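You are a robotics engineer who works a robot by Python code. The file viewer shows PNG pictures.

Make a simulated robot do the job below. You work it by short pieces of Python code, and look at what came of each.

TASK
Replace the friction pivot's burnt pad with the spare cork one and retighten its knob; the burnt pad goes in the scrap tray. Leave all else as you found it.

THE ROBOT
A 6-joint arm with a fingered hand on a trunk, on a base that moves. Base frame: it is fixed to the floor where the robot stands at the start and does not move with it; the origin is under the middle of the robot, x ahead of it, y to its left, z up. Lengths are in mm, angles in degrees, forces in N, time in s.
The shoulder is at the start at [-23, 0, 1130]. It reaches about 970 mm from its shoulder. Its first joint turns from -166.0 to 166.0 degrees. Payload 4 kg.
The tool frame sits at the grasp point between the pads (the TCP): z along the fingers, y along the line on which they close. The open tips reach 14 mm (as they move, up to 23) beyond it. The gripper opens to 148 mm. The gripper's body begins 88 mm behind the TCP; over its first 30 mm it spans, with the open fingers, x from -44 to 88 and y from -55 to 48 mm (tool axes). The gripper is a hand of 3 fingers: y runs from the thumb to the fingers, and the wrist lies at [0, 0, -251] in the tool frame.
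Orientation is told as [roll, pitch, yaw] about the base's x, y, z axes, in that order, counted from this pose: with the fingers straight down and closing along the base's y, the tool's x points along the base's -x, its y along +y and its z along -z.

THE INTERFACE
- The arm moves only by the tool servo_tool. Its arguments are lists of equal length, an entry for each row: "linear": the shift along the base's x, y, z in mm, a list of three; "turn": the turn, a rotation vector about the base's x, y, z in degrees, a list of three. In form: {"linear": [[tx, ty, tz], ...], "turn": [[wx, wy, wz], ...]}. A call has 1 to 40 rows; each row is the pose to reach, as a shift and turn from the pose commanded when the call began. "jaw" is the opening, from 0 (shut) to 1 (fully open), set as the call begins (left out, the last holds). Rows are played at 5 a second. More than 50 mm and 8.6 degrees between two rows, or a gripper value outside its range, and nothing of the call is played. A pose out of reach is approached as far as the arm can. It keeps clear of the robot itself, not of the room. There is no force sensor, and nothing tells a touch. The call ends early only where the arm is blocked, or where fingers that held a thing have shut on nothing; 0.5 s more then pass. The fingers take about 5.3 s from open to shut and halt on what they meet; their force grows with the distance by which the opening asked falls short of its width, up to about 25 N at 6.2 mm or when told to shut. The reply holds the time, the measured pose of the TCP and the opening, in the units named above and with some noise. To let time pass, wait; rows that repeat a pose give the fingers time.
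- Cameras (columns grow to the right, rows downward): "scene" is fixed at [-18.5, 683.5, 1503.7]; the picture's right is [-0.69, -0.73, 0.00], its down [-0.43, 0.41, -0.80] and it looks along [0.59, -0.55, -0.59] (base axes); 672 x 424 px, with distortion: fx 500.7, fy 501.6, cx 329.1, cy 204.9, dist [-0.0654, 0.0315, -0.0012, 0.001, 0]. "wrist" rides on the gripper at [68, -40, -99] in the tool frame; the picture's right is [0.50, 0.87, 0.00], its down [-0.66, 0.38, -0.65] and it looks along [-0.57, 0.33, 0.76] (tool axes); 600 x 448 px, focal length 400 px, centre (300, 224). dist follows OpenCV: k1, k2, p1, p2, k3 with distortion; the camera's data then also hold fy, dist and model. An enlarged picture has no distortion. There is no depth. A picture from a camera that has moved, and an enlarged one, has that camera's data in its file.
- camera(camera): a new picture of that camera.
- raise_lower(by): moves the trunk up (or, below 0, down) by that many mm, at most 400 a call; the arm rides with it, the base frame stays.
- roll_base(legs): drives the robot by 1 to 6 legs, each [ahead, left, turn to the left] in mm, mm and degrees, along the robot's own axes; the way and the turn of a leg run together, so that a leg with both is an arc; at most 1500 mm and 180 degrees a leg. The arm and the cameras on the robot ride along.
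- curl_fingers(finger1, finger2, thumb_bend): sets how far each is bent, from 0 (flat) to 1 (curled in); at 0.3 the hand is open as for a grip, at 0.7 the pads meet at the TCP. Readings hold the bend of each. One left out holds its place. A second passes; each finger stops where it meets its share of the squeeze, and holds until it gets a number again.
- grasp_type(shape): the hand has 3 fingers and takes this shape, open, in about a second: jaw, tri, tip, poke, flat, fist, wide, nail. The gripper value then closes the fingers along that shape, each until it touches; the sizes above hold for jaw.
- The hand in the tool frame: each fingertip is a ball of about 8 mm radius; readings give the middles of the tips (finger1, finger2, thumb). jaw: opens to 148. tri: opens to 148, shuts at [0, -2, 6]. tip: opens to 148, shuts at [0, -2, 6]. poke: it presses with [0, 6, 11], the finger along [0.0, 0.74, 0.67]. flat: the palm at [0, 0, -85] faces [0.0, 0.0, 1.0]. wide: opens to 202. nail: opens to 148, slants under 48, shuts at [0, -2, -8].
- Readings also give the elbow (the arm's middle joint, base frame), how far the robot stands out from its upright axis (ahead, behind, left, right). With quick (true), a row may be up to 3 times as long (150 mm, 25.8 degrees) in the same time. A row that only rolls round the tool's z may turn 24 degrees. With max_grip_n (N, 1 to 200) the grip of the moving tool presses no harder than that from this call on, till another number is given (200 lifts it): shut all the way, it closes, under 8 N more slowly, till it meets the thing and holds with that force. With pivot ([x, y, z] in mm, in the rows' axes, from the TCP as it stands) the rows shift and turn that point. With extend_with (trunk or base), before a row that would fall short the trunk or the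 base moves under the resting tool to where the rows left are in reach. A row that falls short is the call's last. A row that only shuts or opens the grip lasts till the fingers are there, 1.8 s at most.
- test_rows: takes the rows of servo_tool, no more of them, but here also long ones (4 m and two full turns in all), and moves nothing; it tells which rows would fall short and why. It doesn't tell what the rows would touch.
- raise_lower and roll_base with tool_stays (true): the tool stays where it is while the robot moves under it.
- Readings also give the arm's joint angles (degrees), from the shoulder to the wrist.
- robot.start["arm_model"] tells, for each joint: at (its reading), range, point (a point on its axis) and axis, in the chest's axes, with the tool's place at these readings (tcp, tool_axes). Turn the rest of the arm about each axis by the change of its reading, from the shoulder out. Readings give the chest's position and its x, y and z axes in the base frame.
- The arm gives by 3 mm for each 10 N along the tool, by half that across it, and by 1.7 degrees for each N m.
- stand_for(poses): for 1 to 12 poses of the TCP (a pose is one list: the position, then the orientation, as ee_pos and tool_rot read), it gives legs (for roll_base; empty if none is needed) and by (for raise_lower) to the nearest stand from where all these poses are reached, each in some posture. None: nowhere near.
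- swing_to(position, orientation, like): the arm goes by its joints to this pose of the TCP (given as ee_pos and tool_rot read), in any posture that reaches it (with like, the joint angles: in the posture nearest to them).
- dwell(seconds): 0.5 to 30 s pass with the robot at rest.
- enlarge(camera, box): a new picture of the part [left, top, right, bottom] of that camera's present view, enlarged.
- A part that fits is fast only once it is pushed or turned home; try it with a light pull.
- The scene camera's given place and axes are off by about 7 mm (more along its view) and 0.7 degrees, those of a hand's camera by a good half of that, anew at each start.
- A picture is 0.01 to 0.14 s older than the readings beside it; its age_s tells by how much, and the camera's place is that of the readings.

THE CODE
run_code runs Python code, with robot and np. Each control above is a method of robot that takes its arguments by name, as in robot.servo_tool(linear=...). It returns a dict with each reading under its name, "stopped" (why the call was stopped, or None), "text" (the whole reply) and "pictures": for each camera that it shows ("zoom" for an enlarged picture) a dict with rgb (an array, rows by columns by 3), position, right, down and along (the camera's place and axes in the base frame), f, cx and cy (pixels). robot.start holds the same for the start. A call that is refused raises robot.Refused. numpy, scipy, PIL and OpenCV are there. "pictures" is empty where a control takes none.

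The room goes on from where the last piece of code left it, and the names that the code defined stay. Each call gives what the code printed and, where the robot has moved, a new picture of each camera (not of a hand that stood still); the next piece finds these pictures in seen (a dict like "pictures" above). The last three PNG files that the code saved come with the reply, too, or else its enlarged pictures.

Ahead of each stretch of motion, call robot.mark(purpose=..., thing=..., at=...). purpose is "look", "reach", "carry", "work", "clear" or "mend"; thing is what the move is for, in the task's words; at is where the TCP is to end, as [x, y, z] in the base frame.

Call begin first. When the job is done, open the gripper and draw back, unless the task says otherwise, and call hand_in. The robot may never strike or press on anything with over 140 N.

Request:
begin()

```text
The code runs in /workdir/runs/start0.
t: 0.0
ee_pos: [341.2, -50.7, 1179.9]
tool_rot: [0.0, 0.0, 0.0]
gripper_width: 147.9
shape: jaw
bend: [0.3, 0.3, 0.3]
fingertips: [[70.6, 41.1, 6.0], [-71.0, 40.9, 5.8], [0.0, -81.8, 5.2]]
joint angles: [8.9, -8.7, 0.0, 110.0, 1.2, 71.4, -99.2]
elbow: [6.3, 1.1, 1505.1]
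trunk travel left (down, up): [-279.0, 38.0]
robot x, y, heading: [1.4, 1.4, 0.2]
stands out: [424.0, 275.0, 331.0, 260.0]
chest position: [-52.6, 0.6, 1132.9]
chest axes: [[0.9918, 0.0, -0.1277], [0.0, 1.0, 0.0], [0.1277, 0.0, 0.9918]]
at 0 s; pictures: scene, wrist
```

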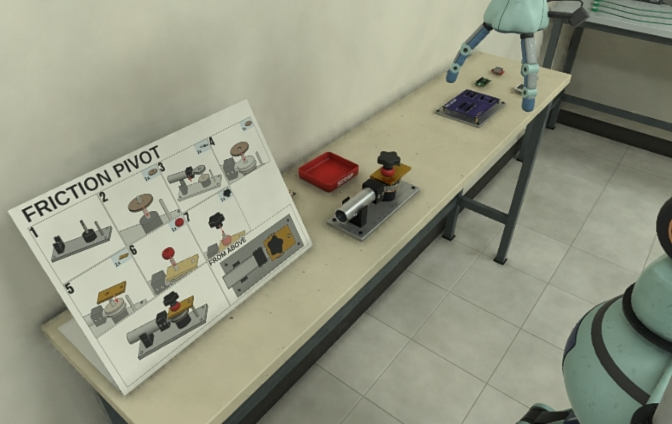

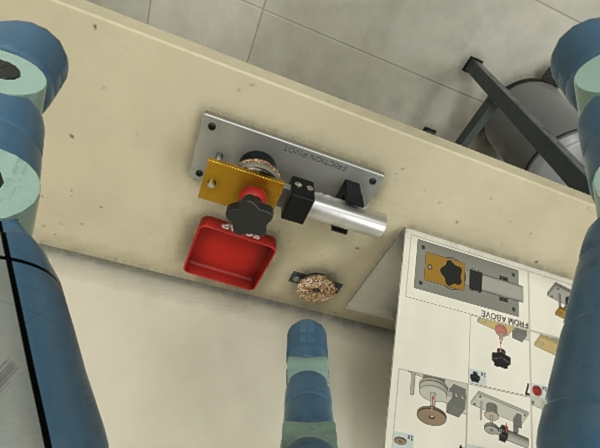

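```python
from PIL import Image
import json
def save(p,n): Image.fromarray(p['rgb']).save(n)
def zoom(cam,box,n):
    r=robot.enlarge(camera=cam,box=box); p=r['pictures']['zoom']; save(p,n); return p
S0=robot.start['pictures']
for k,v in S0.items(): print(k,{a:(b if a!='rgb' else b.shape) for a,b in v.items()})
print({k:v for k,v in robot.start.items() if k not in('pictures',)})
z1=zoom('scene',[0,90,170,290],'a.png')
z2=zoom('scene',[130,90,320,290],'b.png')
z3=zoom('scene',[60,220,300,400],'c.png')
print({a:(b if a!='rgb' else b.shape) for a,b in z1.items()})
```

```text
scene {'position': array([ -18.5,  683.5, 1503.7]), 'right': array([-0.685 , -0.7285,  0.    ]), 'down': array([-0.4334,  0.4075, -0.8038]), 'along': array([ 0.5856, -0.5506, -0.5948]), 'f': 500.7, 'cx': 329.1, 'cy': 204.9, 'fy': 501.6, 'dist': array([-0.0654,  0.0315, -0.0012,  0.001 ,  0.    ]), 'model': 'radial', 'age_s': 0.052, 'rgb': (424, 672, 3)}
wrist {'position': array([ 273.7,  -90.5, 1278.7]), 'right': array([-0.4998,  0.8662,  0.    ]), 'down': array([0.6554, 0.3782, 0.6539]), 'along': array([ 0.5664,  0.3268, -0.7566]), 'f': 400.5, 'cx': 300.0, 'cy': 224.0, 'age_s': 0.038, 'rgb': (448, 600, 3)}
{'stopped': None, 'text': 't: 0.0\nee_pos: [341.2, -50.7, 1179.9]\ntool_rot: [0.0, 0.0, 0.0]\ngripper_width: 147.9\nshape: jaw\nbend: [0.3, 0.3, 0.3]\nfingertips: [[70.6, 41.1, 6.0], [-71.0, 40.9, 5.8], [0.0, -81.8, 5.2]]\njoint angles: [8.9, -8.7, 0.0, 110.0, 1.2, 71.4, -99.2]\nelbow: [6.3, 1.1, 1505.1]\ntrunk travel left (down, up): [-279.0, 38.0]\nrobot x, y, heading: [1.4, 1.4, 0.2]\nstands out: [424.0, 275.0, 331.0, 260.0]\nchest position: [-52.6, 0.6, 1132.9]\nchest axes: [[0.9918, 0.0, -0.1277], [0.0, 1.0, 0.0], [0.1277, 0.0, 0.9918]]', 't': 0.0, 'ee_pos': [341.2, -50.7, 1179.9], 'tool_rot':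 [0.0, 0.0, 0.0], 'gripper_width': 147.9, 'shape': 'jaw', 'bend': [0.3, 0.3, 0.3], 'fingertips': [[70.6, 41.1, 6.0], [-71.0, 40.9, 5.8], [0.0, -81.8, 5.2]], 'joint angles': [8.9, -8.7, 0.0, 110.0, 1.2, 71.4, -99.2], 'elbow': [6.3, 1.1, 1505.1], 'trunk travel left (down, up)': [-279.0, 38.0], 'robot x, y, heading': [1.4, 1.4, 0.2], 'stands out': [424.0, 275.0, 331.0, 260.0], 'chest position': [-52.6, 0.6, 1132.9], 'chest axes': [[0.9918, 0.0, -0.1277], [0.0, 1.0, 0.0], [0.1277, 0.0, 0.9918]], 'arm_model': {'at': [8.92, -8.68, 0.0, 110.02, 1.2, 71.41, -99.23], 'range': [[-164.0, 164.0], [-84.0, 118.0], [0.0, 0.0], [2.0, 147.0], [-164.0, 164.0], [-115.0, 115.0], [-172.0, 172.0]], 'point': [[30.0, 0.0, -167.5], [30.0, 0.0, 0.0], [13.3, 2.6, 111.0], [11.3, 2.9, 375.8], [125.8, -15.0, 391.4], [353.5, -50.7, 345.2], [362.4, -50.7, 275.8]], 'axis': [[0.0, 0.0, -1.0], [0.155, 0.9879, 0.0], [0.0, 0.0, 0.0], [0.155, 0.9879, 0.0], [0.9686, -0.1519, -0.1966], [0.159, 0.9871, 0.0205], [0.1278, 0.0, -0.9918]], 'slides': [False, False, False, False, False, False, False], 'tcp': [385.5, -50.7, 96.6], 'tool_axes': [[-0.9918, -0.0001, -0.1278], [-0.0001, 1.0, 0.0], [0.1278, 0.0, -0.9918]]}}
{'position': array([ -18.5,  683.5, 1503.7]), 'right': array([-0.685 , -0.7285,  0.    ]), 'down': array([-0.4334,  0.4075, -0.8038]), 'along': array([ 0.5856, -0.5506, -0.5948]), 'f': 1031.7, 'cx': 750.7, 'cy': 241.9, 'age_s': 0.052, 'rgb': (422, 672, 3)}
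at 0 s; pictures: a.png, b.png, c.png
```

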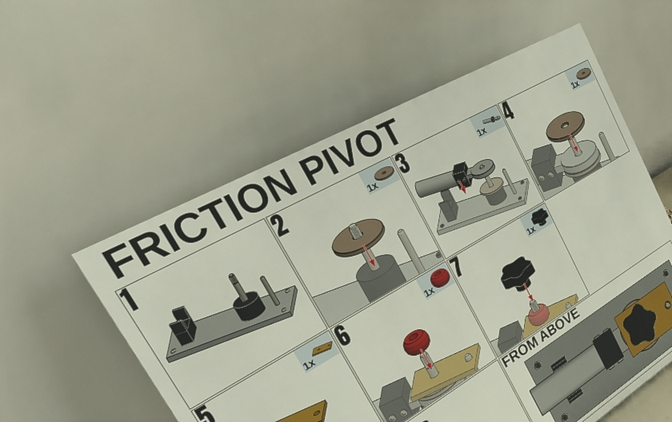

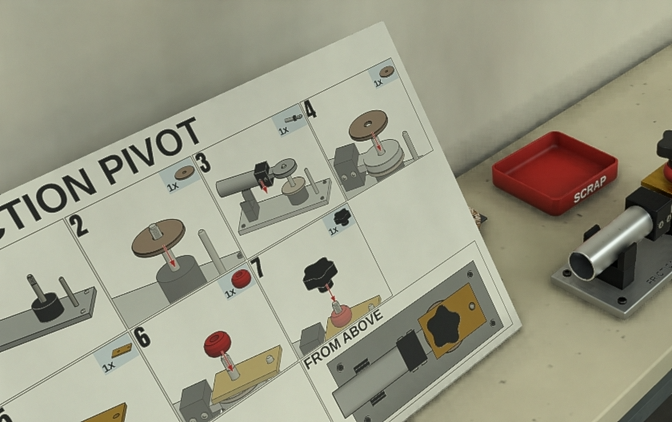

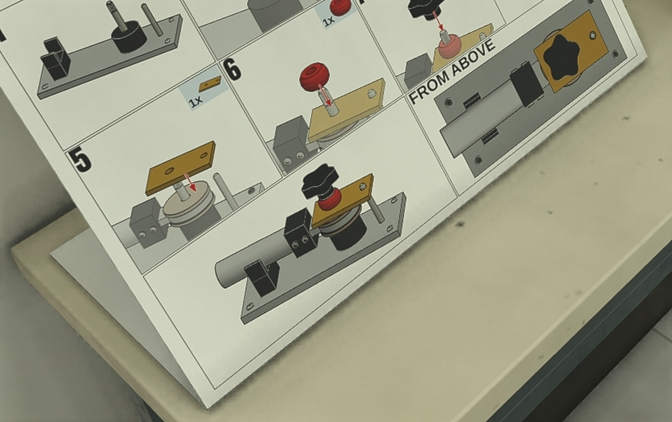

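```python
zs=zoom('scene',[322,140,434,245],'a.png')
zw=zoom('wrist',[185,130,305,245],'b.png')
zw2=zoom('wrist',[170,200,360,320],'c.png')
```

```text
at 0 s; pictures: a.png, b.png, c.png
```

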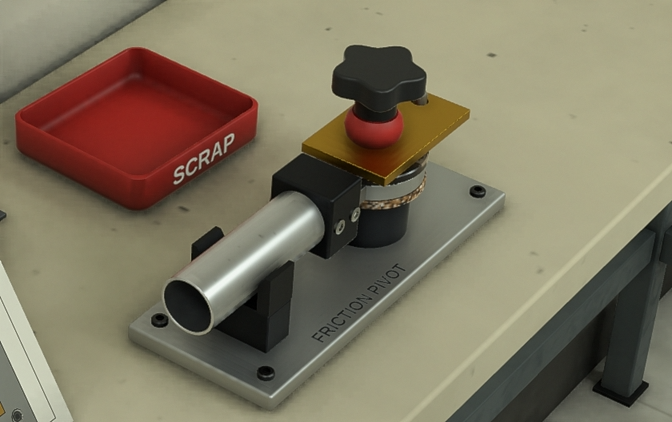

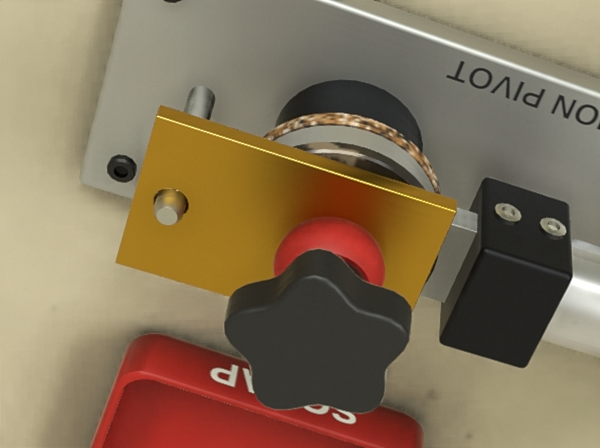

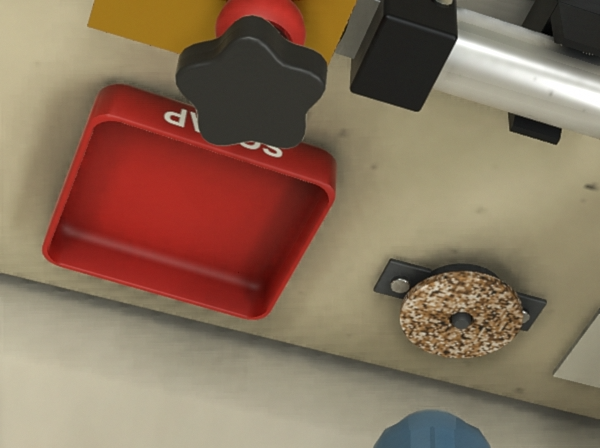

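```python
zs2=zoom('scene',[360,145,420,210],'a.png')
zw3=zoom('wrist',[230,140,290,185],'b.png')
zw4=zoom('wrist',[280,260,350,312],'c.png')
for z in (zs,zw,zw2,zs2,zw3,zw4): print(z['f'],z['cx'],z['cy'],z['rgb'].shape)
```

```text
2011.4 138.8 260.9 (422, 672, 3)
1560.4 514.3 366.2 (448, 600, 3)
1264.9 410.5 110.3 (448, 600, 3)
3254.7 -60.6 389.0 (422, 672, 3)
3987.6 698.2 836.3 (448, 600, 3)
3433.2 171.4 -307.4 (448, 600, 3)
at 0 s; pictures: a.png, b.png, c.png
```

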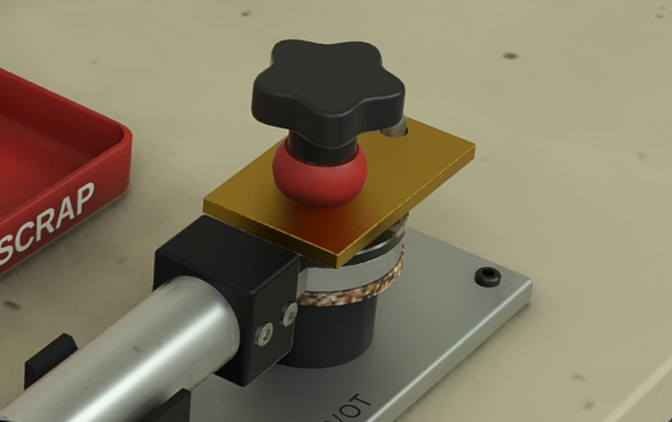

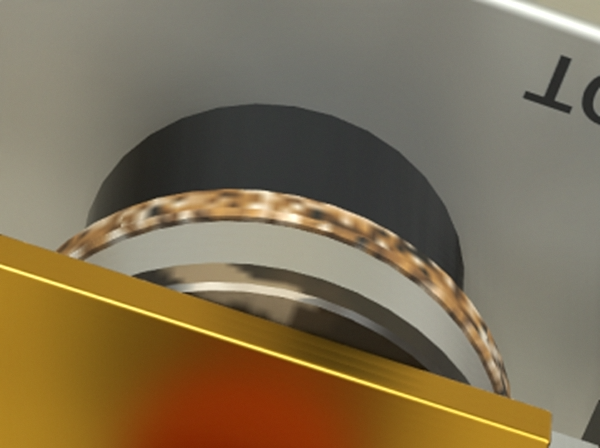

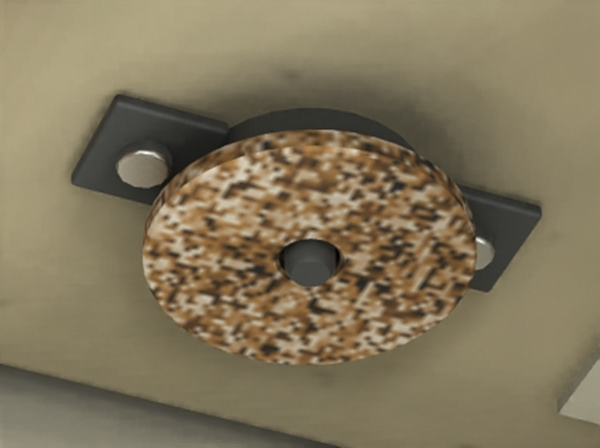

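```python
_=zoom('scene',[30,170,170,270],'a.png')
_=zoom('scene',[150,115,270,215],'b.png')
_=zoom('scene',[125,190,260,300],'c.png')
```

```text
at 0 s; pictures: a.png, b.png, c.png
```

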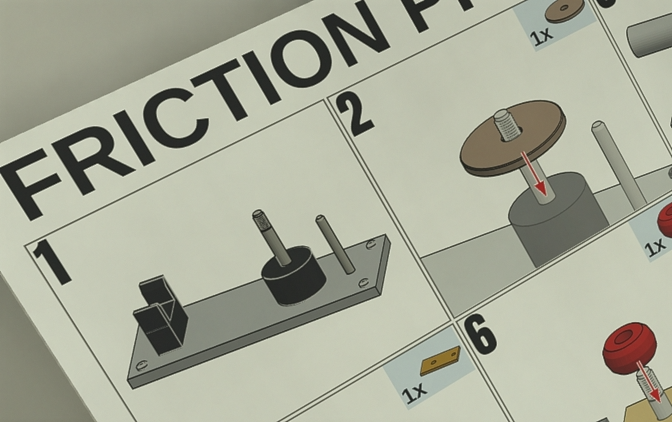

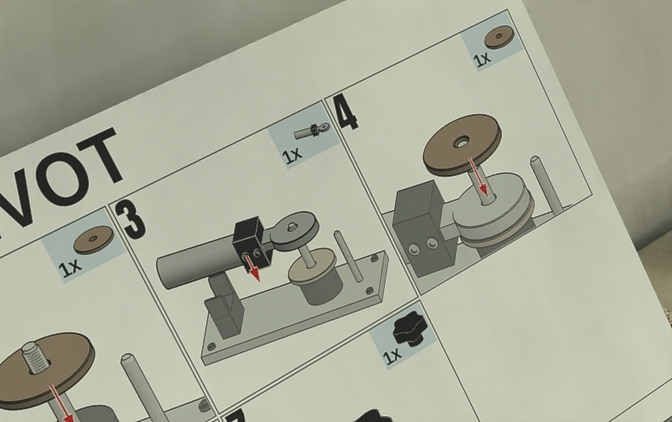

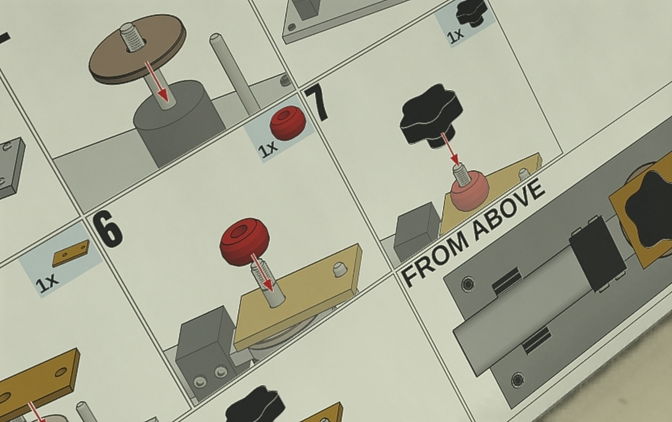

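```python
_=zoom('wrist',[400,230,540,335],'a.png')
_=zoom('wrist',[440,305,560,395],'b.png')
_=zoom('wrist',[390,360,510,448],'c.png')
```

```text
at 0 s; pictures: a.png, b.png, c.png
```

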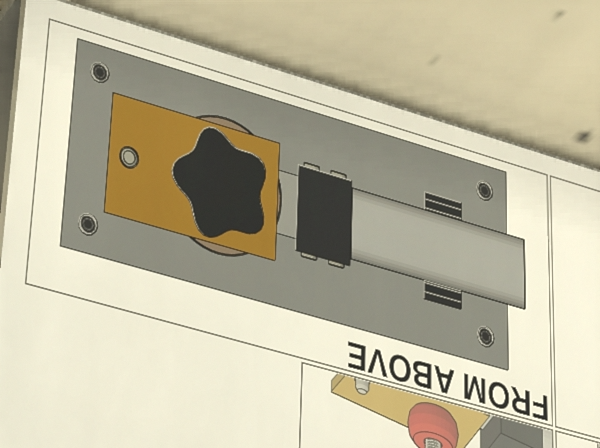

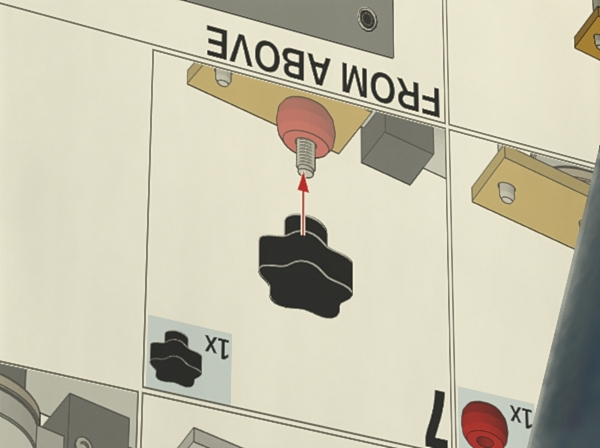

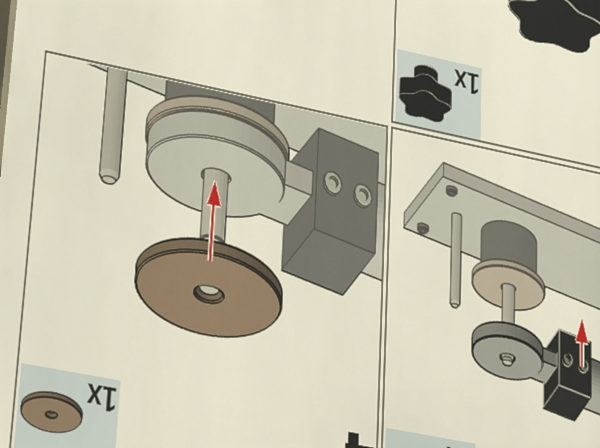

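```python
import cv2
from scipy.spatial.transform import Rotation as Rot
from scipy.optimize import least_squares
np.set_printoptions(precision=2,suppress=True,linewidth=150)
def ray(p,u,v):
    if 'dist' in p:
        K=np.array([[p['f'],0,p['cx']],[0,p['fy'],p['cy']],[0,0,1]])
        x,y=cv2.undistortPoints(np.array([[[u,v]]],float),K,np.array(p['dist']))[0,0]
    else: x,y=(u-p['cx'])/p['f'],(v-p['cy'])/p['f']
    d=np.array(p['along'])+x*np.array(p['right'])+y*np.array(p['down'])
    return np.array(p['position'],float),d/np.linalg.norm(d)
def tri(*obs):
    A=np.zeros((3,3));b=np.zeros(3);rs=[ray(*o) for o in obs]
    for o,d in rs:
        M=np.eye(3)-np.outer(d,d);A+=M;b+=M@o
    X=np.linalg.solve(A,b)
    return X,[round(float(np.linalg.norm(np.cross(X-o,d))),2) for o,d in rs]
def onz(p,u,v,z):
    o,d=ray(p,u,v);return o+d*(z-o[2])/d[2]
def proj(p,X):
    q=np.array(X,float)-p['position'];z=q@p['along']
    return np.stack([p['cx']+p['f']*(q@p['right'])/z,p['cy']+p['f']*(q@p['down'])/z],-1)
W0=S0['wrist']
zw5=zoom('wrist',[180,100,400,250],'a.png')
print('plate near',tri((zs2,337,254),(zw,456,210)))
print('plate right',tri((zs2,475,144),(zw,157,116)))
print('knob top',tri((zs2,328,76),(zw,317,340)))
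print('screw1',tri((zs,478,189),(W0,212,127)))
print('screw2',tri((zs,265,371),(W0,372,181)))
print('blockscrew',tri((zs2,290,315),(zw,508,212)),tri((zs2,265,335),(zw,553,227)))
```

```text
plate near (array([500.43,  19.78, 933.04]), [7.12, 7.12])
plate right (array([512.73, -61.9 , 932.82]), [6.62, 6.62])
knob top (array([529.42,  -4.37, 973.49]), [7.65, 7.65])
screw1 (array([506.02, -69.5 , 881.87]), [7.0, 7.0])
screw2 (array([477.75, 125.83, 880.71]), [7.82, 7.82])
blockscrew (array([502.94,  37.63, 917.62]), [6.73, 6.73]) (array([500.95,  51.36, 917.74]), [6.73, 6.73])
at 0 s; pictures: a.png
```

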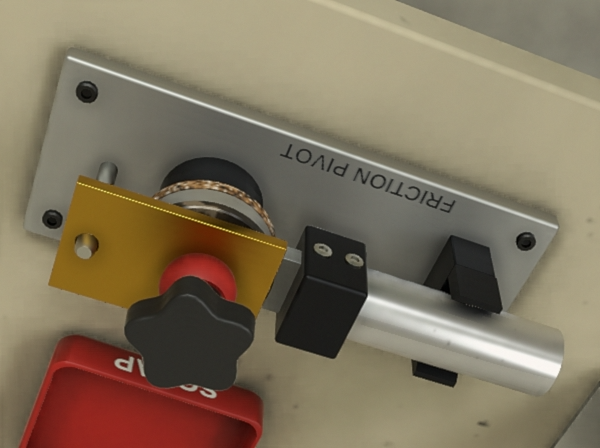

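```python
zt=870
for n,uv in dict(edge1=(150,25),edge2=(400,122),wall1=(60,248),wall2=(350,318),board1=(405,229),board2=(345,308),b1=(205,110),b2=(385,175),b3=(190,178),spareL=(296,279),spareR=(336,289)).items():
    print(n,onz(W0,*uv,zt))
for n,uv in dict(t1=(201,226),t2=(275,249),t3=(253,290),t4=(184,270)).items(): print(n,onz(W0,*uv,zt+22))
print('spare',onz(zw4,310,262,zt+20))
print('knob',onz(zw,317,340,973))
for uv in [(322,260),(228,318),(262,403),(370,407),(408,330)]: print(onz(zw,*uv,973)-onz(zw,317,340,973))
print([onz(zw,*uv,933) for uv in [(456,210),(157,116),(117,262)]])
n=30
lin=[list(np.array([188,47,-150.])*(i+1)/n) for i in range(n)]
turn=[[0,0,-250*(i+1)/n] for i in range(n)]
print(robot.test_rows(linear=lin,turn=turn)['text'])
_=zoom('scene',[420,0,600,130],'a.png')
_=zoom('scene',[230,100,520,300],'b.png')
```

```text
edge1 [ 435.42 -160.61  870.  ]
edge2 [395.31 107.29 870.  ]
wall1 [ 789.37 -187.12  870.  ]
wall2 [719.47 264.38 870.  ]
board1 [515.91 214.54 870.  ]
board2 [701.04 241.66 870.  ]
b1 [489.77 -84.57 870.  ]
b2 [459.41 136.35 870.  ]
b3 [582.49 -68.16 870.  ]
spareL [679.09 136.34 870.  ]
spareR [668.18 202.32 870.  ]
t1 [629.54 -31.69 892.  ]
t2 [618.65  69.6  892.  ]
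t3 [710.59  80.83 892.  ]
t4 [719.95 -22.77 892.  ]
spare [666.46 164.07 890.  ]
knob [520.06  -6.5  973.  ]
[-23.74  -9.86   0.  ]
[  4.66 -22.54   0.  ]
[26.96 -3.3   0.  ]
[13.97 22.06  0.  ]
[-14.55  18.59   0.  ]
[array([492.15,  17.4 , 933.  ]), array([504.75, -63.29, 933.  ]), array([554.44, -55.51, 933.  ])]
every row is in reach
fingertips at the last pose, as now bent (base frame): [[516.0, -84.0, 1024.0], [467.0, 49.0, 1024.0], [607.0, 24.0, 1024.0]]
at 0 s; pictures: scene, wrist, a.png, b.png
```

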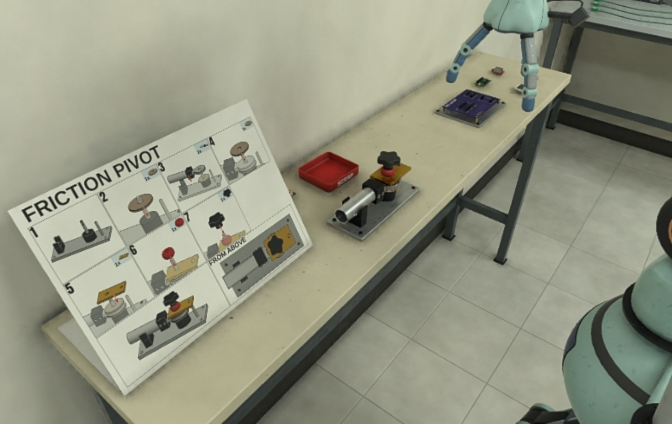

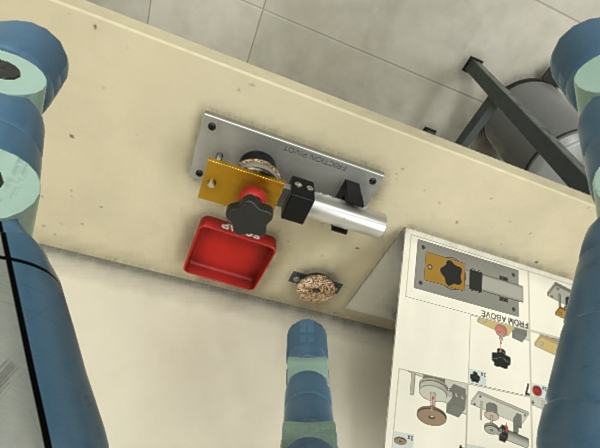

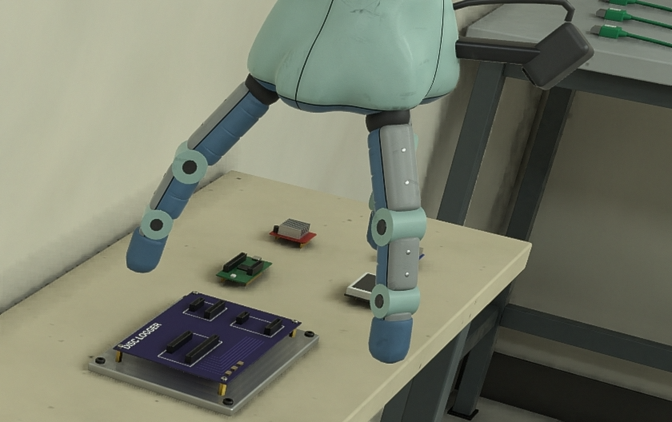

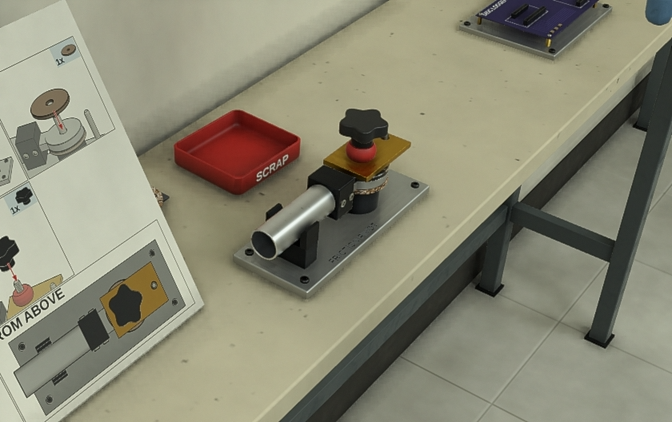

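```python
cmd={'p':np.array([341.2,-50.7,1179.9]),'yaw':0.0}
LOG=[]
def show(r):
    print('t',r['t'],'pos',r['ee_pos'],'rot',r['tool_rot'],'w',r['gripper_width'],'stop',r['stopped'],'\n tips',r['fingertips'],'bend',r['bend'],'\n q',r['joint angles'],'cmd',cmd['p'],cmd['yaw'])
def play(ps,yaws,**kw):
    lin=[[float(a) for a in (np.array(p)-cmd['p'])] for p in ps]
    turn=[[0,0,float(y-cmd['yaw'])] for y in yaws]
    r=robot.servo_tool(linear=lin,turn=turn,**kw)
    cmd['p']=np.array(ps[-1],float);cmd['yaw']=float(yaws[-1])
    LOG.append(r);show(r)
    if r['stopped']: print(r['text'])
    return r
def seg(p0,y0,p1,y1,step=30,dy=8.3):
    p0=np.array(p0,float);p1=np.array(p1,float)
    n=int(max(1,np.ceil(np.linalg.norm(p1-p0)/step),np.ceil(abs(y1-y0)/dy)))
    return [p0+(p1-p0)*(i+1)/n for i in range(n)],[y0+(y1-y0)*(i+1)/n for i in range(n)]
def go(*wps,**kw):
    ps=[];ys=[];p=cmd['p'];y=cmd['yaw']
    for w in wps:
        p1=w[0];y1=y if len(w)<2 or w[1] is None else w[1];st=w[2] if len(w)>2 else 30
        a,b=seg(p,y,p1,y1,st);ps+=a;ys+=b;p=np.array(p1,float);y=y1
    return play(ps,ys,**kw)
robot.mark(purpose='reach',thing='knob',at=[522,-5,970])
r1=go(([450,-24,1110],-90),jaw=0.58)
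print(r1['text'])
W1=r1['pictures']['wrist']
def zat(p,X,half,n,cam='wrist'):
    u,v=proj(p,X);H,W=p['rgb'].shape[:2]
    b=[max(0,u-half),max(0,v-half*.75),min(W,u+half),min(H,v+half*.75)]
    return zoom(cam,[int(round(a)) for a in b],n)
z1a=zat(W1,[524,-10,935],100,'a.png')
```

```text
t 2.7 pos [451.4, -24.7, 1110.7] rot [-0.1, 0.1, -90.1] w 85.1 stop None 
 tips [[44.0, 25.3, 6.3], [-42.7, 25.3, 6.2], [0.0, -50.7, 5.9]] bend [0.47, 0.47, 0.47] 
 q [3.2, 9.8, 0.0, 98.4, 0.6, 64.5, -3.2] cmd [ 450.  -24. 1110.] -90.0
t: 2.7
ee_pos: [451.4, -24.7, 1110.7]
tool_rot: [-0.1, 0.1, -90.1]
gripper_width: 85.1
shape: jaw
bend: [0.47, 0.47, 0.47]
fingertips: [[44.0, 25.3, 6.3], [-42.7, 25.3, 6.2], [0.0, -50.7, 5.9]]
joint angles: [3.2, 9.8, 0.0, 98.4, 0.6, 64.5, -3.2]
elbow: [121.9, -3.7, 1476.0]
joints allow a turn about the tool's z of: [170.0, -170.0]
trunk travel left (down, up): [-279.0, 38.0]
robot x, y, heading: [1.4, 1.4, 0.2]
stands out: [500.0, 275.0, 331.0, 260.0]
chest position: [-52.6, 0.6, 1132.9]
chest axes: [[0.9918, 0.0, -0.1277], [0.0, 1.0, 0.0], [0.1277, 0.0, 0.9918]]
Traceback (most recent call last):
  File "code8", line 26, in <module>
    W1=r1['pictures']['wrist']
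       ~~~~~~~~~~~~~~^^^^^^^^^
KeyError: 'wrist'
at 3 s; pictures: scene, wrist
```

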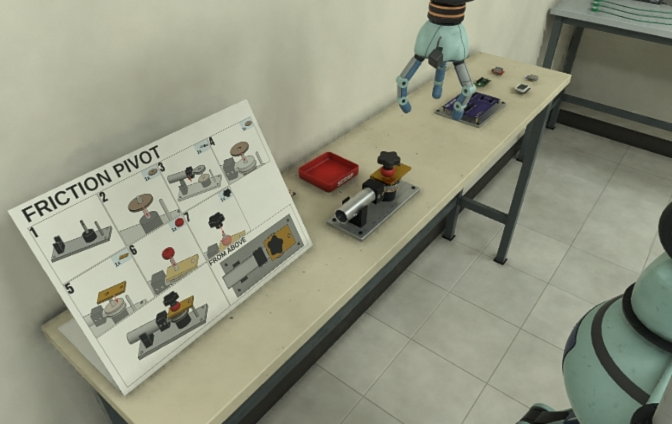

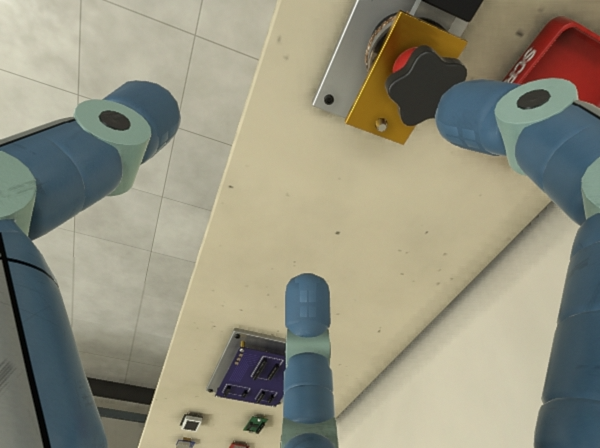

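```python
def zat(p,X,half,n,cam='wrist'):
    u,v=proj(p,X);H,W=p['rgb'].shape[:2]
    b=[max(0,u-half),max(0,v-half*.75),min(W,u+half),min(H,v+half*.75)]
    return zoom(cam,[int(round(a)) for a in b],n)
W1=seen['wrist']
for i in range(6):
    r=robot.camera(camera='wrist');p=r['pictures']['wrist'];print(r.get('t'),r.get('ee_pos'),r.get('tool_rot'),p['position'],p['along']*100)
z1a=zoom('wrist',[300,0,500,150],'a.png')
z1b=zoom('wrist',[210,170,470,350],'b.png')
```

```text
None None None [ 411.3   43.7 1210.2] [ 32.51 -56.67 -75.7 ]
None None None [ 411.3   43.7 1210.2] [ 32.51 -56.67 -75.7 ]
None None None [ 411.3   43.7 1210.2] [ 32.51 -56.67 -75.7 ]
None None None [ 411.3   43.7 1210.2] [ 32.51 -56.67 -75.7 ]
None None None [ 411.3   43.7 1210.2] [ 32.51 -56.67 -75.7 ]
None None None [ 411.3   43.7 1210.2] [ 32.51 -56.67 -75.7 ]
at 3 s; pictures: a.png, b.png
```

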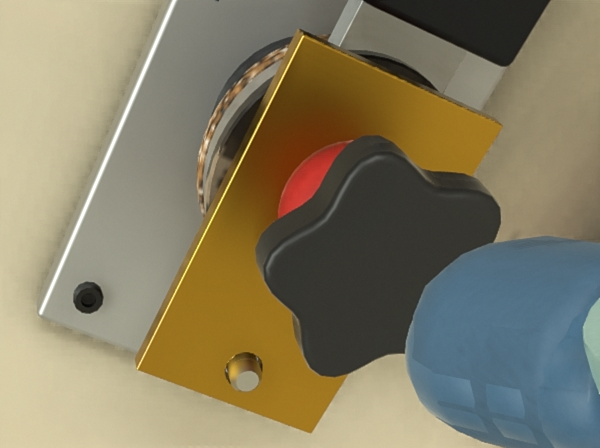

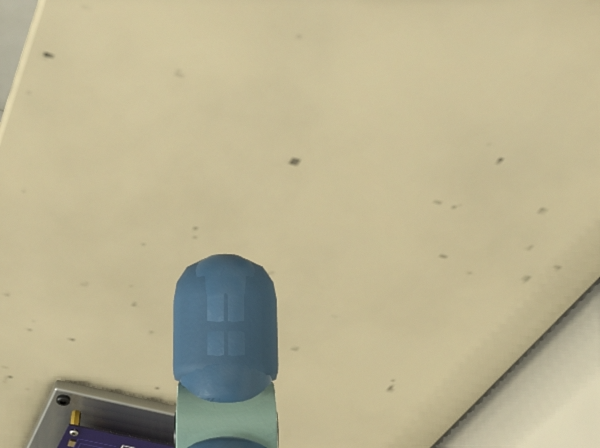

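```python
r2=go(([515,-6,1060],-175))
W2=robot.camera(camera='wrist')['pictures']['wrist']
z2a=zat(W2,[524,-10,930],130,'a.png')
```

```text
t 5.4 pos [517.3, -6.3, 1061.1] rot [0.3, 0.0, -174.9] w 85.1 stop None 
 tips [[44.0, 25.3, 6.3], [-42.7, 25.3, 6.2], [0.0, -50.7, 5.9]] bend [0.47, 0.47, 0.47] 
 q [0.7, 21.9, 0.0, 88.3, -0.2, 62.4, 84.4] cmd [ 515.   -6. 1060.] -175.0
at 5 s; pictures: scene, wrist, a.png
```

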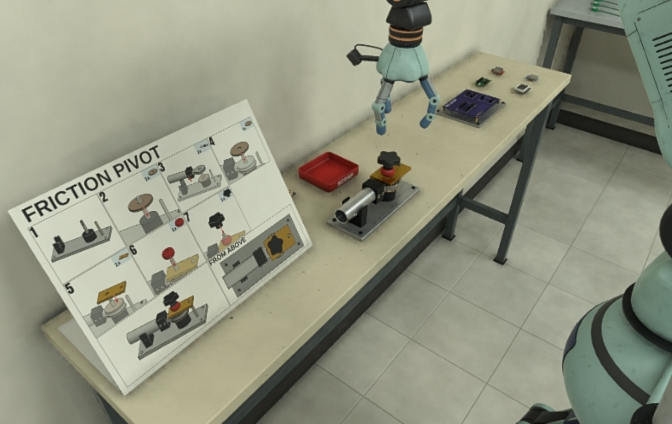

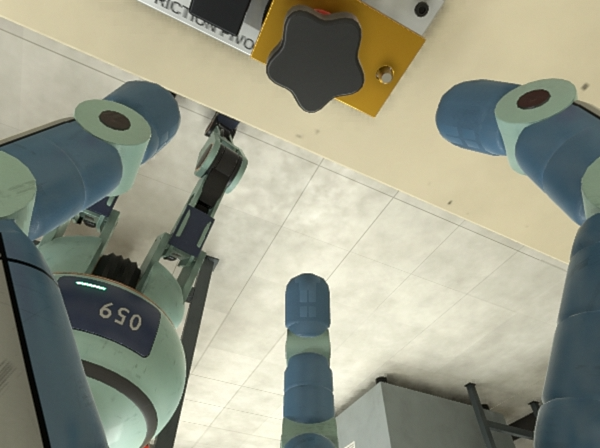

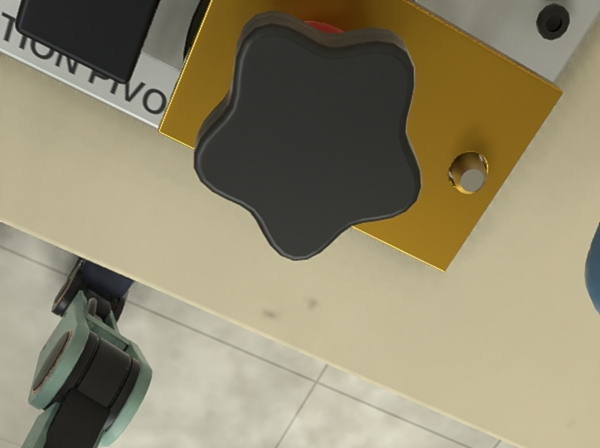

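```python
print('pin',tri((zw,166,213),(z1a,246,380),(z2a,473,180)))
print('cA(-x,+y)',tri((zw,456,210),(z1a,302,34),(z2a,160,131)))
print('cB(-x,-y)',tri((zw,157,116),(z1a,138,368),(z2a,445,270)))
print('cC(+x,-y)',tri((zw,117,262),(z1a,312,432),(z2a,562,92)))
print('screw1',tri((zw5,87,92),(z1a,88,298)))
print('screw3',tri((zw,121,169),(z2a,554,22)))
print('knob',tri((zw,317,340),(z2a,308,140)))
```

```text
pin (array([537.99, -51.12, 927.73]), [2.44, 0.48, 2.46])
cA(-x,+y) (array([500.84,  19.04, 921.11]), [2.38, 0.5, 2.5])
cB(-x,-y) (array([514.03, -64.33, 921.91]), [2.52, 0.44, 2.52])
cC(+x,-y) (array([565.21, -56.19, 922.45]), [2.52, 0.54, 2.35])
screw1 (array([506.41, -71.47, 869.17]), [1.52, 1.52])
screw3 (array([573.27, -62.74, 868.45]), [2.34, 2.34])
knob (array([530.66,  -4.52, 960.83]), [1.57, 1.57])
at 5 s; pictures: none, as the robot has not moved
```

```python
r3=go(([528,-4,992],-250))
W3=robot.camera(camera='wrist')['pictures']['wrist']
z3a=zat(W3,[532,-14,935],150,'a.png')
z3s=zoom('scene',[340,90,450,200],'b.png')
```

```text
t 7.9 pos [527.8, -3.9, 993.6] rot [0.0, -0.3, 109.8] w 85.1 stop None 
 tips [[44.0, 25.3, 6.3], [-42.7, 25.3, 6.2], [0.0, -50.7, 5.9]] bend [0.47, 0.47, 0.47] 
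 q [0.5, 28.1, 0.0, 90.0, 0.4, 54.7, 159.5] cmd [528.  -4. 992.] -250.0
at 8 s; pictures: scene, wrist, a.png, b.png
```

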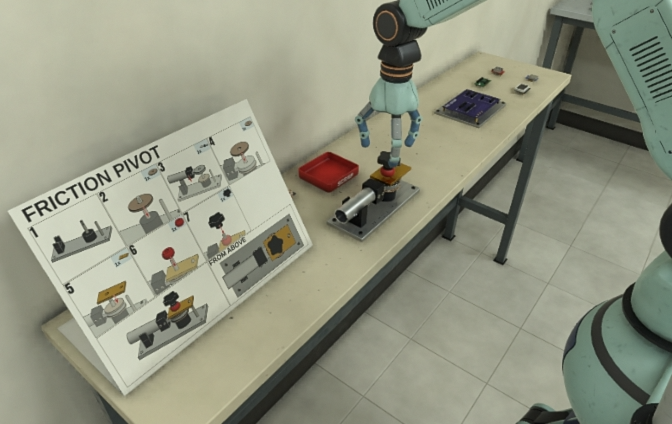

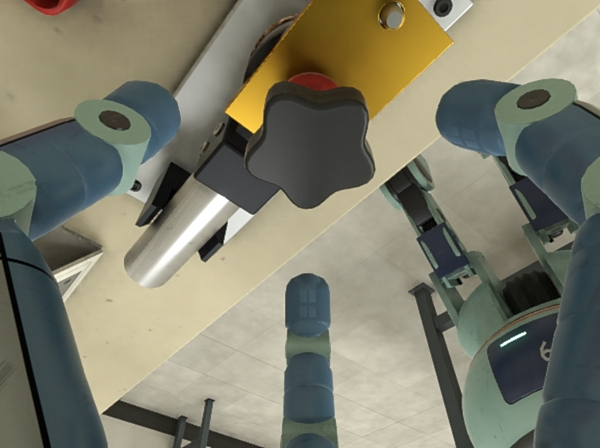

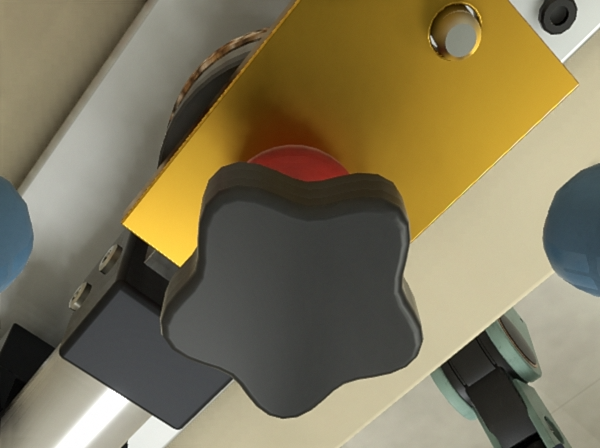

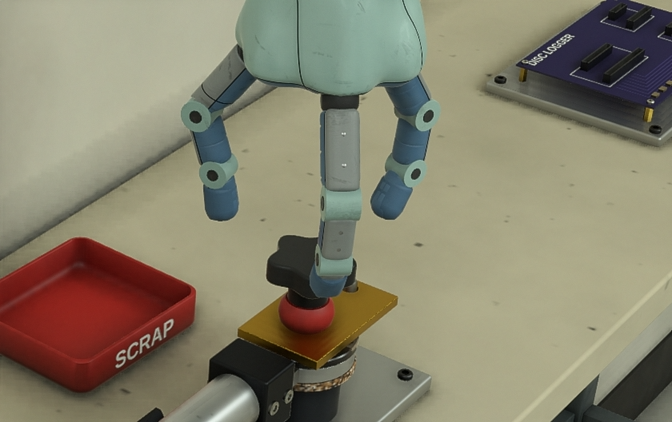

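```python
def toolR(r):
    a=r['tool_rot'];return Rot.from_euler('xyz',a,degrees=True).as_matrix()@np.diag([-1.,1,-1])
def tipsW(r): return np.array(r['ee_pos'])+np.array(r['fingertips'])@toolR(r).T
print(tipsW(r3),proj(W3,tipsW(r3)))
R=toolR(r3);print(R.T@(W3['position']-r3['ee_pos']),R.T@W3['right'],R.T@W3['down'],R.T@W3['along'])
f1=zoom('wrist',[60,60,220,180],'a.png')
f2=zoom('wrist',[410,60,570,180],'b.png')
f3=zoom('wrist',[247,260,367,350],'c.png')
```

```text
[[518.89 -53.84 987.07]
 [489.52  27.74 987.62]
 [575.49  13.3  987.7 ]] [[454.99 129.19]
 [302.59 296.64]
 [148.32 130.13]]
[ 68.9  -40.48 -98.36] [ 0.5   0.87 -0.  ] [-0.66  0.38 -0.65] [-0.57  0.33  0.76]
at 8 s; pictures: a.png, b.png, c.png
```

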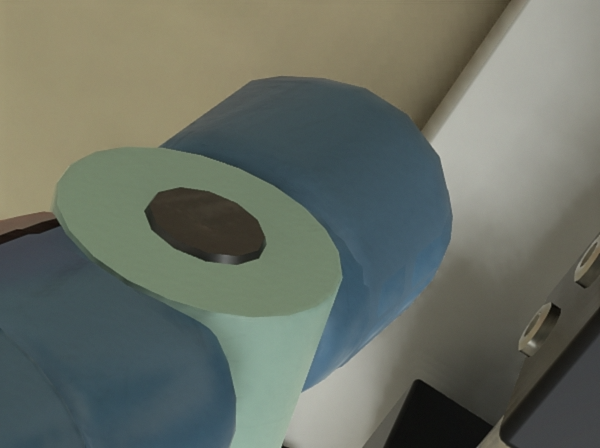

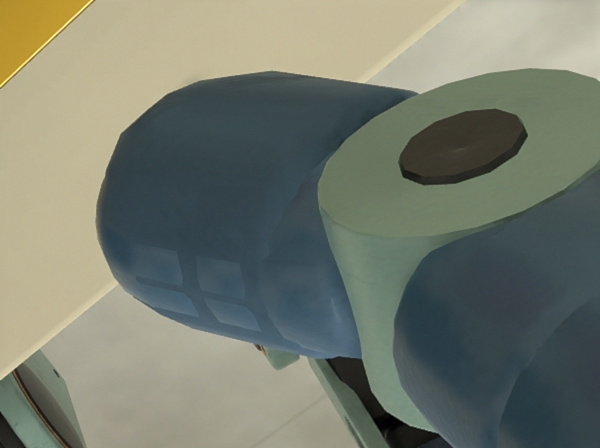

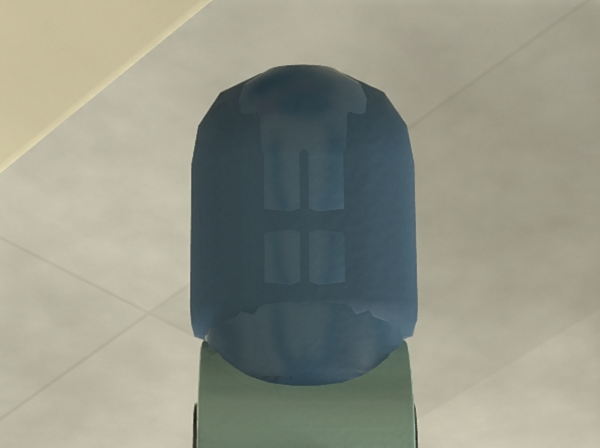

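```python
OBS=[] # (view id, pic, name,u,v)
def ob(vid,p,**k):
    for n,uv in k.items(): OBS.append((vid,p,n,uv[0],uv[1]))
ob(0,zw,pin=(166,213),cA=(456,210),cB=(157,116),cC=(117,262),s3=(121,169))
ob(0,zw5,s1=(87,92))
ob(1,z1a,pin=(246,380),cA=(302,34),cB=(138,368),cC=(312,432),cD=(502,126),s1=(88,298))
ob(2,z2a,pin=(473,180),cA=(160,131),cB=(445,270),cC=(562,92),s3=(554,22))
ob(3,z3a,pin=(461,40),cB=(578,84),cD=(123,223),s1=(559,15))
def Rc(p): 
    M=np.stack([p['right'],p['down'],p['along']],1);U,_,Vt=np.linalg.svd(M);return U@Vt
HE=np.zeros(6)
def fix(p,he=None,dv=None):
    he=HE if he is None else he
    R=Rc(p);q=dict(p);pos=np.array(p['position'])+R@he[:3];R=R@Rot.from_rotvec(he[3:],degrees=True).as_matrix()
    if dv is not None:
        pos=pos+dv[:3];R=Rot.from_rotvec(dv[3:],degrees=True).as_matrix()@R
    q['position']=pos;q['right'],q['down'],q['along']=R.T
    return q
def BA(sp=0.4,sr=0.12):
    names=sorted({o[2] for o in OBS});vids=sorted({o[0] for o in OBS})
    X0=[tri(*[(o[1],o[3],o[4]) for o in OBS if o[2]==n])[0] for n in names]
    x0=np.r_[np.zeros(6+6*len(vids)),np.ravel(X0)]
    def res(x):
        he=x[:6];dv=x[6:6+6*len(vids)].reshape(-1,6);X=x[6+6*len(vids):].reshape(-1,3);out=[]
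        for vid,p,n,u,v in OBS:
            q=fix(p,he,dv[vids.index(vid)]);out+=list((proj(q,X[names.index(n)])-[u,v])/1.2)
        return np.r_[out,he[:3]/3,he[3:]/0.35,(dv/[sp,sp,sp,sr,sr,sr]).ravel()]
    s=least_squares(res,x0);x=s.x;C=np.linalg.inv(s.jac.T@s.jac);sd=np.sqrt(np.diag(C))
    k=6+6*len(vids)
    print('he',x[:6],'sd',sd[:6],'cost',s.cost,'rms',np.sqrt(np.mean(s.fun[:2*len(OBS)]**2)))
    DV=dict(zip(vids,x[6:k].reshape(-1,6)));P=dict(zip(names,x[k:].reshape(-1,3)))
    for v in vids: print(v,DV[v])
    for n,e in zip(names,sd[k:].reshape(-1,3)): print(n,P[n],e)
    return x[:6],DV,P
HE,DV,P=BA()
print(proj(fix(W3),tipsW(r3)))
for a,b in ['AB','BC','CD','DA']: print(np.linalg.norm(P['c'+a]-P['c'+b]))
print('knob',tri((fix(zw,dv=DV[0]),317,340),(fix(z2a,dv=DV[2]),308,140),(fix(z3a,dv=DV[3]),298,300)))
```

```text
he [-1.79  2.32  2.11  0.24 -0.19  0.12] sd [0.86 2.17 2.39 0.2  0.2  0.25] cost 3.784778403318632 rms 0.24584560943336
0 [-0.05 -0.12 -0.01 -0.08  0.03 -0.01]
1 [ 0.07  0.13 -0.07  0.08 -0.01  0.02]
2 [-0.09 -0.17  0.1  -0.09  0.03  0.  ]
3 [ 0.06  0.17 -0.02  0.05 -0.02 -0.04]
cA [499.42  17.15 924.16] [0.53 0.47 3.44]
cB [512.08 -65.45 924.49] [0.5  0.53 3.38]
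cC [562.76 -57.61 924.66] [0.69 0.67 3.46]
cD [550.4   24.65 924.66] [0.67 0.68 3.38]
pin [535.77 -52.31 930.3 ] [0.55 0.54 3.39]
s1 [505.62 -73.79 870.93] [0.56 0.59 3.61]
s3 [571.06 -64.07 870.9 ] [0.77 0.73 3.71]
[[465.39 120.46]
 [308.53 293.56]
 [153.3  122.34]]
83.56478376733003
51.29195596560475
83.18056246472229
51.53006399659383
knob (array([528.72,  -6.23, 963.64]), [0.75, 0.94, 0.41])
at 8 s; pictures: none, as the robot has not moved
```

```python
def rect(p,c,z,half=40,s=8,grid=10):
    n=int(2*half*s);g=(np.arange(n)+.5)/s-half
    X,Y=np.meshgrid(c[0]+g,c[1]-g)   # x right, y up
    uv=proj(p,np.stack([X,Y,np.full_like(X,z)],-1)).astype(np.float32)
    im=cv2.remap(p['rgb'],uv[...,0],uv[...,1],cv2.INTER_CUBIC)
    im=(255*(im/255.)**0.7).astype(np.uint8)
    if grid:
        for a in np.arange(-half//grid*grid,half+1,grid):
            for b in np.arange(-half//grid*grid,half+1,grid):
                cv2.drawMarker(im,(int((a+half)*s),int((b+half)*s)),(0,255,0) if (a or b) else (255,0,255),cv2.MARKER_CROSS,5 if (a or b) else 15,1)
    return im
def circ(im,p,c,z,r,col=(0,255,0),n=90):
    t=np.linspace(0,2*np.pi,n,endpoint=False);uv=proj(p,np.stack([c[0]+r*np.cos(t),c[1]+r*np.sin(t),np.full_like(t,z)],-1))
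    for u,v in uv:
        if 0<=round(v)<im.shape[0] and 0<=round(u)<im.shape[1]: im[int(round(v)),int(round(u))]=col
C=np.array([529.0,-6.2])
Image.fromarray(np.hstack([rect(fix(z3a,dv=DV[3]),C,962.5,35,7),rect(fix(z2a,dv=DV[2]),C,962.5,35,7)])).save('a.png')
# scene camera correction
so=[(zs2,'cA',337,254),(zs2,'cB',475,144),(zs2,'cD',204,199),(zs,'s1',478,189)]
P['knob']=np.array([*C,963.6]);so.append((zs2,'knob',328,76))
P['s2']=onz(fix(zw5,dv=DV[0]),525,242,870.9);so.append((zs,'s2',265,371));print(P['s2'])
tw=tipsW(r3);P['t0'],P['t2']=tw[0],tw[2];so+=[(z3s,'t0',387,203),(z3s,'t2',222,205)]
def rs(x): return np.r_[np.ravel([(proj(fix(p,x),P[n])-[u,v])/2 for p,n,u,v in so]),x[:3]/7,x[3:]/0.7]
s=least_squares(rs,np.zeros(6));SE=s.x;print(SE,s.fun)
def hz(p,u,v,xy):
    o,d=ray(p,u,v);t=((np.array(xy)-o[:2])@d[:2])/(d[:2]@d[:2]);return o+t*d
sz=fix(zs2,SE)
print('plate bottom',hz(sz,337,268,P['cA'][:2]))
dirc=(sz['position'][:2]-C);dirc/=np.linalg.norm(dirc)
im=cv2.resize(sz['rgb'],None,fx=2,fy=2,interpolation=cv2.INTER_CUBIC);s2=dict(sz);s2['f']*=2;s2['cx']=s2['cx']*2+.5;s2['cy']=s2['cy']*2+.5
for z,r in [(963,26),(950,26),(933,15),(942,11),(919.5,27),(915,27),(907,27),(903,27),(868,18)]: circ(im,s2,C,z,r,n=200)
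Image.fromarray(im).save('b.png')
```

```text
[476.55 124.87 870.9 ]
[ 1.88  8.54 -3.8  -0.24  0.24 -0.37] [ 0.61  0.16  0.05 -1.19 -0.6  -1.58  0.18  0.36 -0.81  3.77  0.24  0.69 -0.3  -1.58  1.16 -1.47  0.27  1.22 -0.54 -0.35  0.34 -0.53]
plate bottom [499.39  17.12 918.96]
at 8 s; pictures: a.png, b.png
```

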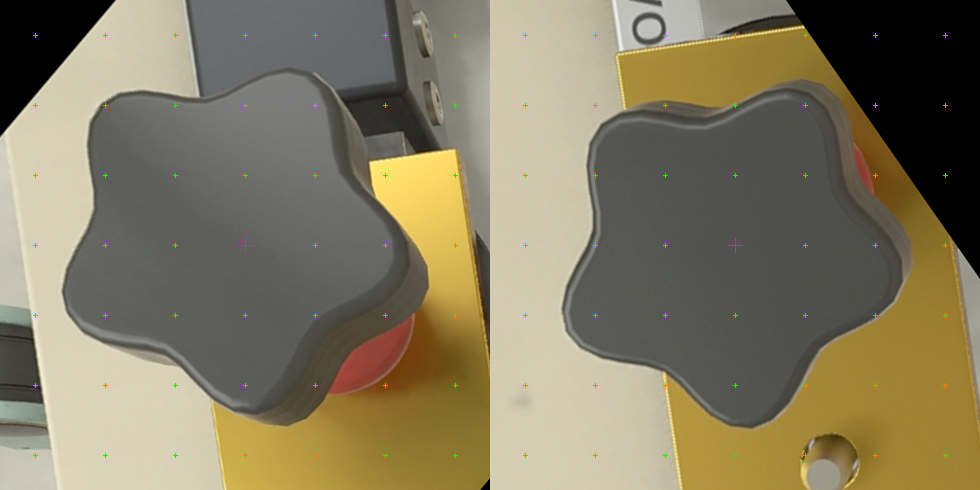

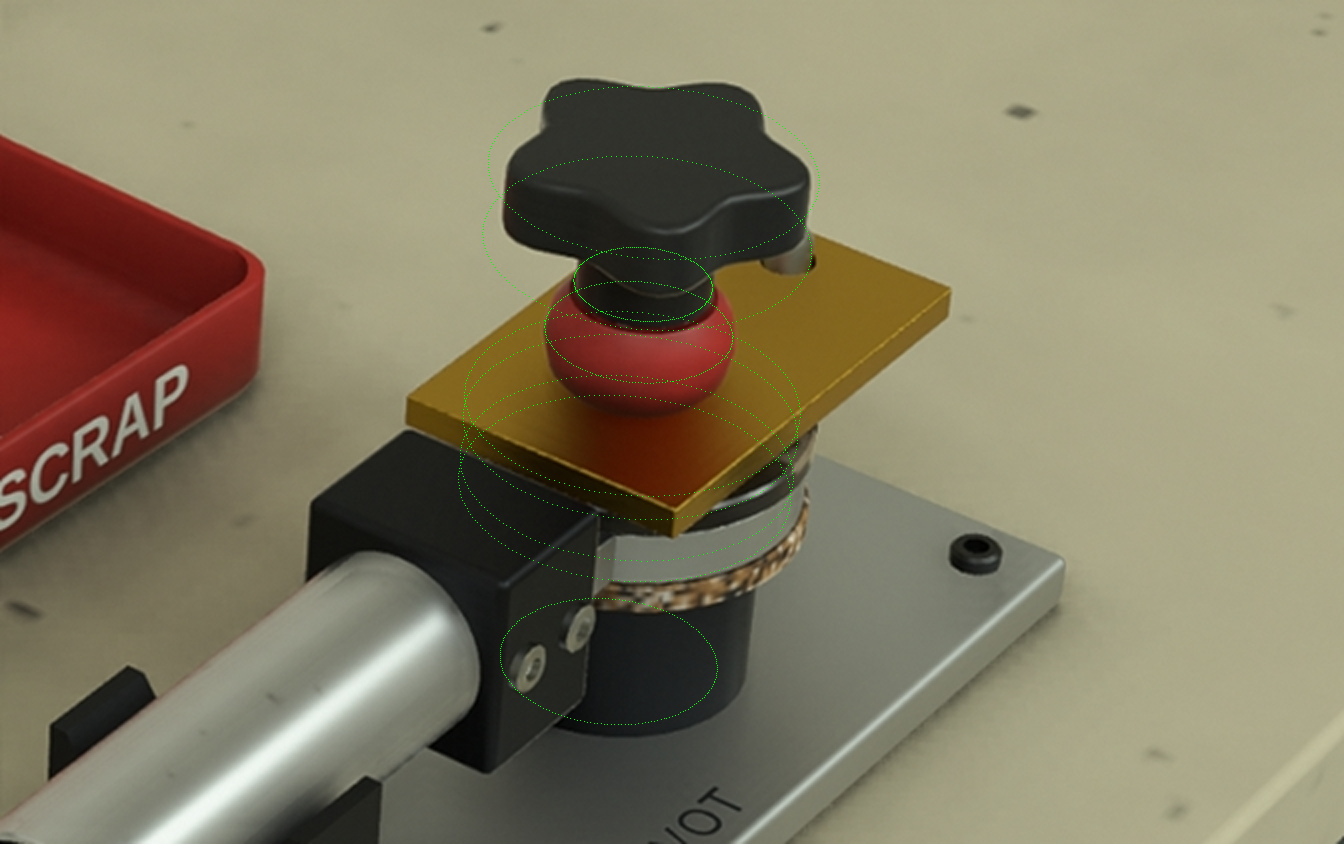

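```python
R0=np.diag([-1.,1,-1]);CAMp=R0.T@(W0['position']-np.array([341.2,-50.7,1179.9]));CAMR=R0.T@Rc(W0)
def tcp_of(p):
    R=Rc(p)@CAMR.T;return np.array(p['position'])-R@CAMp,R
for W,r in ((W1,r1),(W2,r2),(W3,r3),(seen['wrist'],r3),(f3,r3)):
    t,R=tcp_of(W);print(t,Rot.from_matrix(R@R0).as_euler('xyz',degrees=True),r['ee_pos'],r['tool_rot'])
r=robot.camera(camera='wrist');print(r['text'],r.keys())
Image.fromarray(np.hstack([rect(fix(z3a,dv=DV[3]),C,964.5,35,7),rect(fix(z2a,dv=DV[2]),C,964.5,35,7),rect(fix(zw,dv=DV[0]),C,964.5,35,7)])).save('a.png')
```

```text
[ 450.9   -23.84 1111.35] [ -0.     0.04 -90.16] [451.4, -24.7, 1110.7] [-0.1, 0.1, -90.1]
[ 518.31   -6.5  1061.02] [   0.21   -0.07 -174.91] [517.3, -6.3, 1061.1] [0.3, 0.0, -174.9]
[528.88  -5.09 993.12] [  0.01  -0.27 109.84] [527.8, -3.9, 993.6] [0.0, -0.3, 109.8]
[528.88  -5.09 993.12] [  0.01  -0.27 109.84] [527.8, -3.9, 993.6] [0.0, -0.3, 109.8]
[528.88  -5.09 993.12] [  0.01  -0.27 109.84] [527.8, -3.9, 993.6] [0.0, -0.3, 109.8]
taken dict_keys(['stopped', 'text', 'taken', 'pictures'])
at 8 s; pictures: a.png
```

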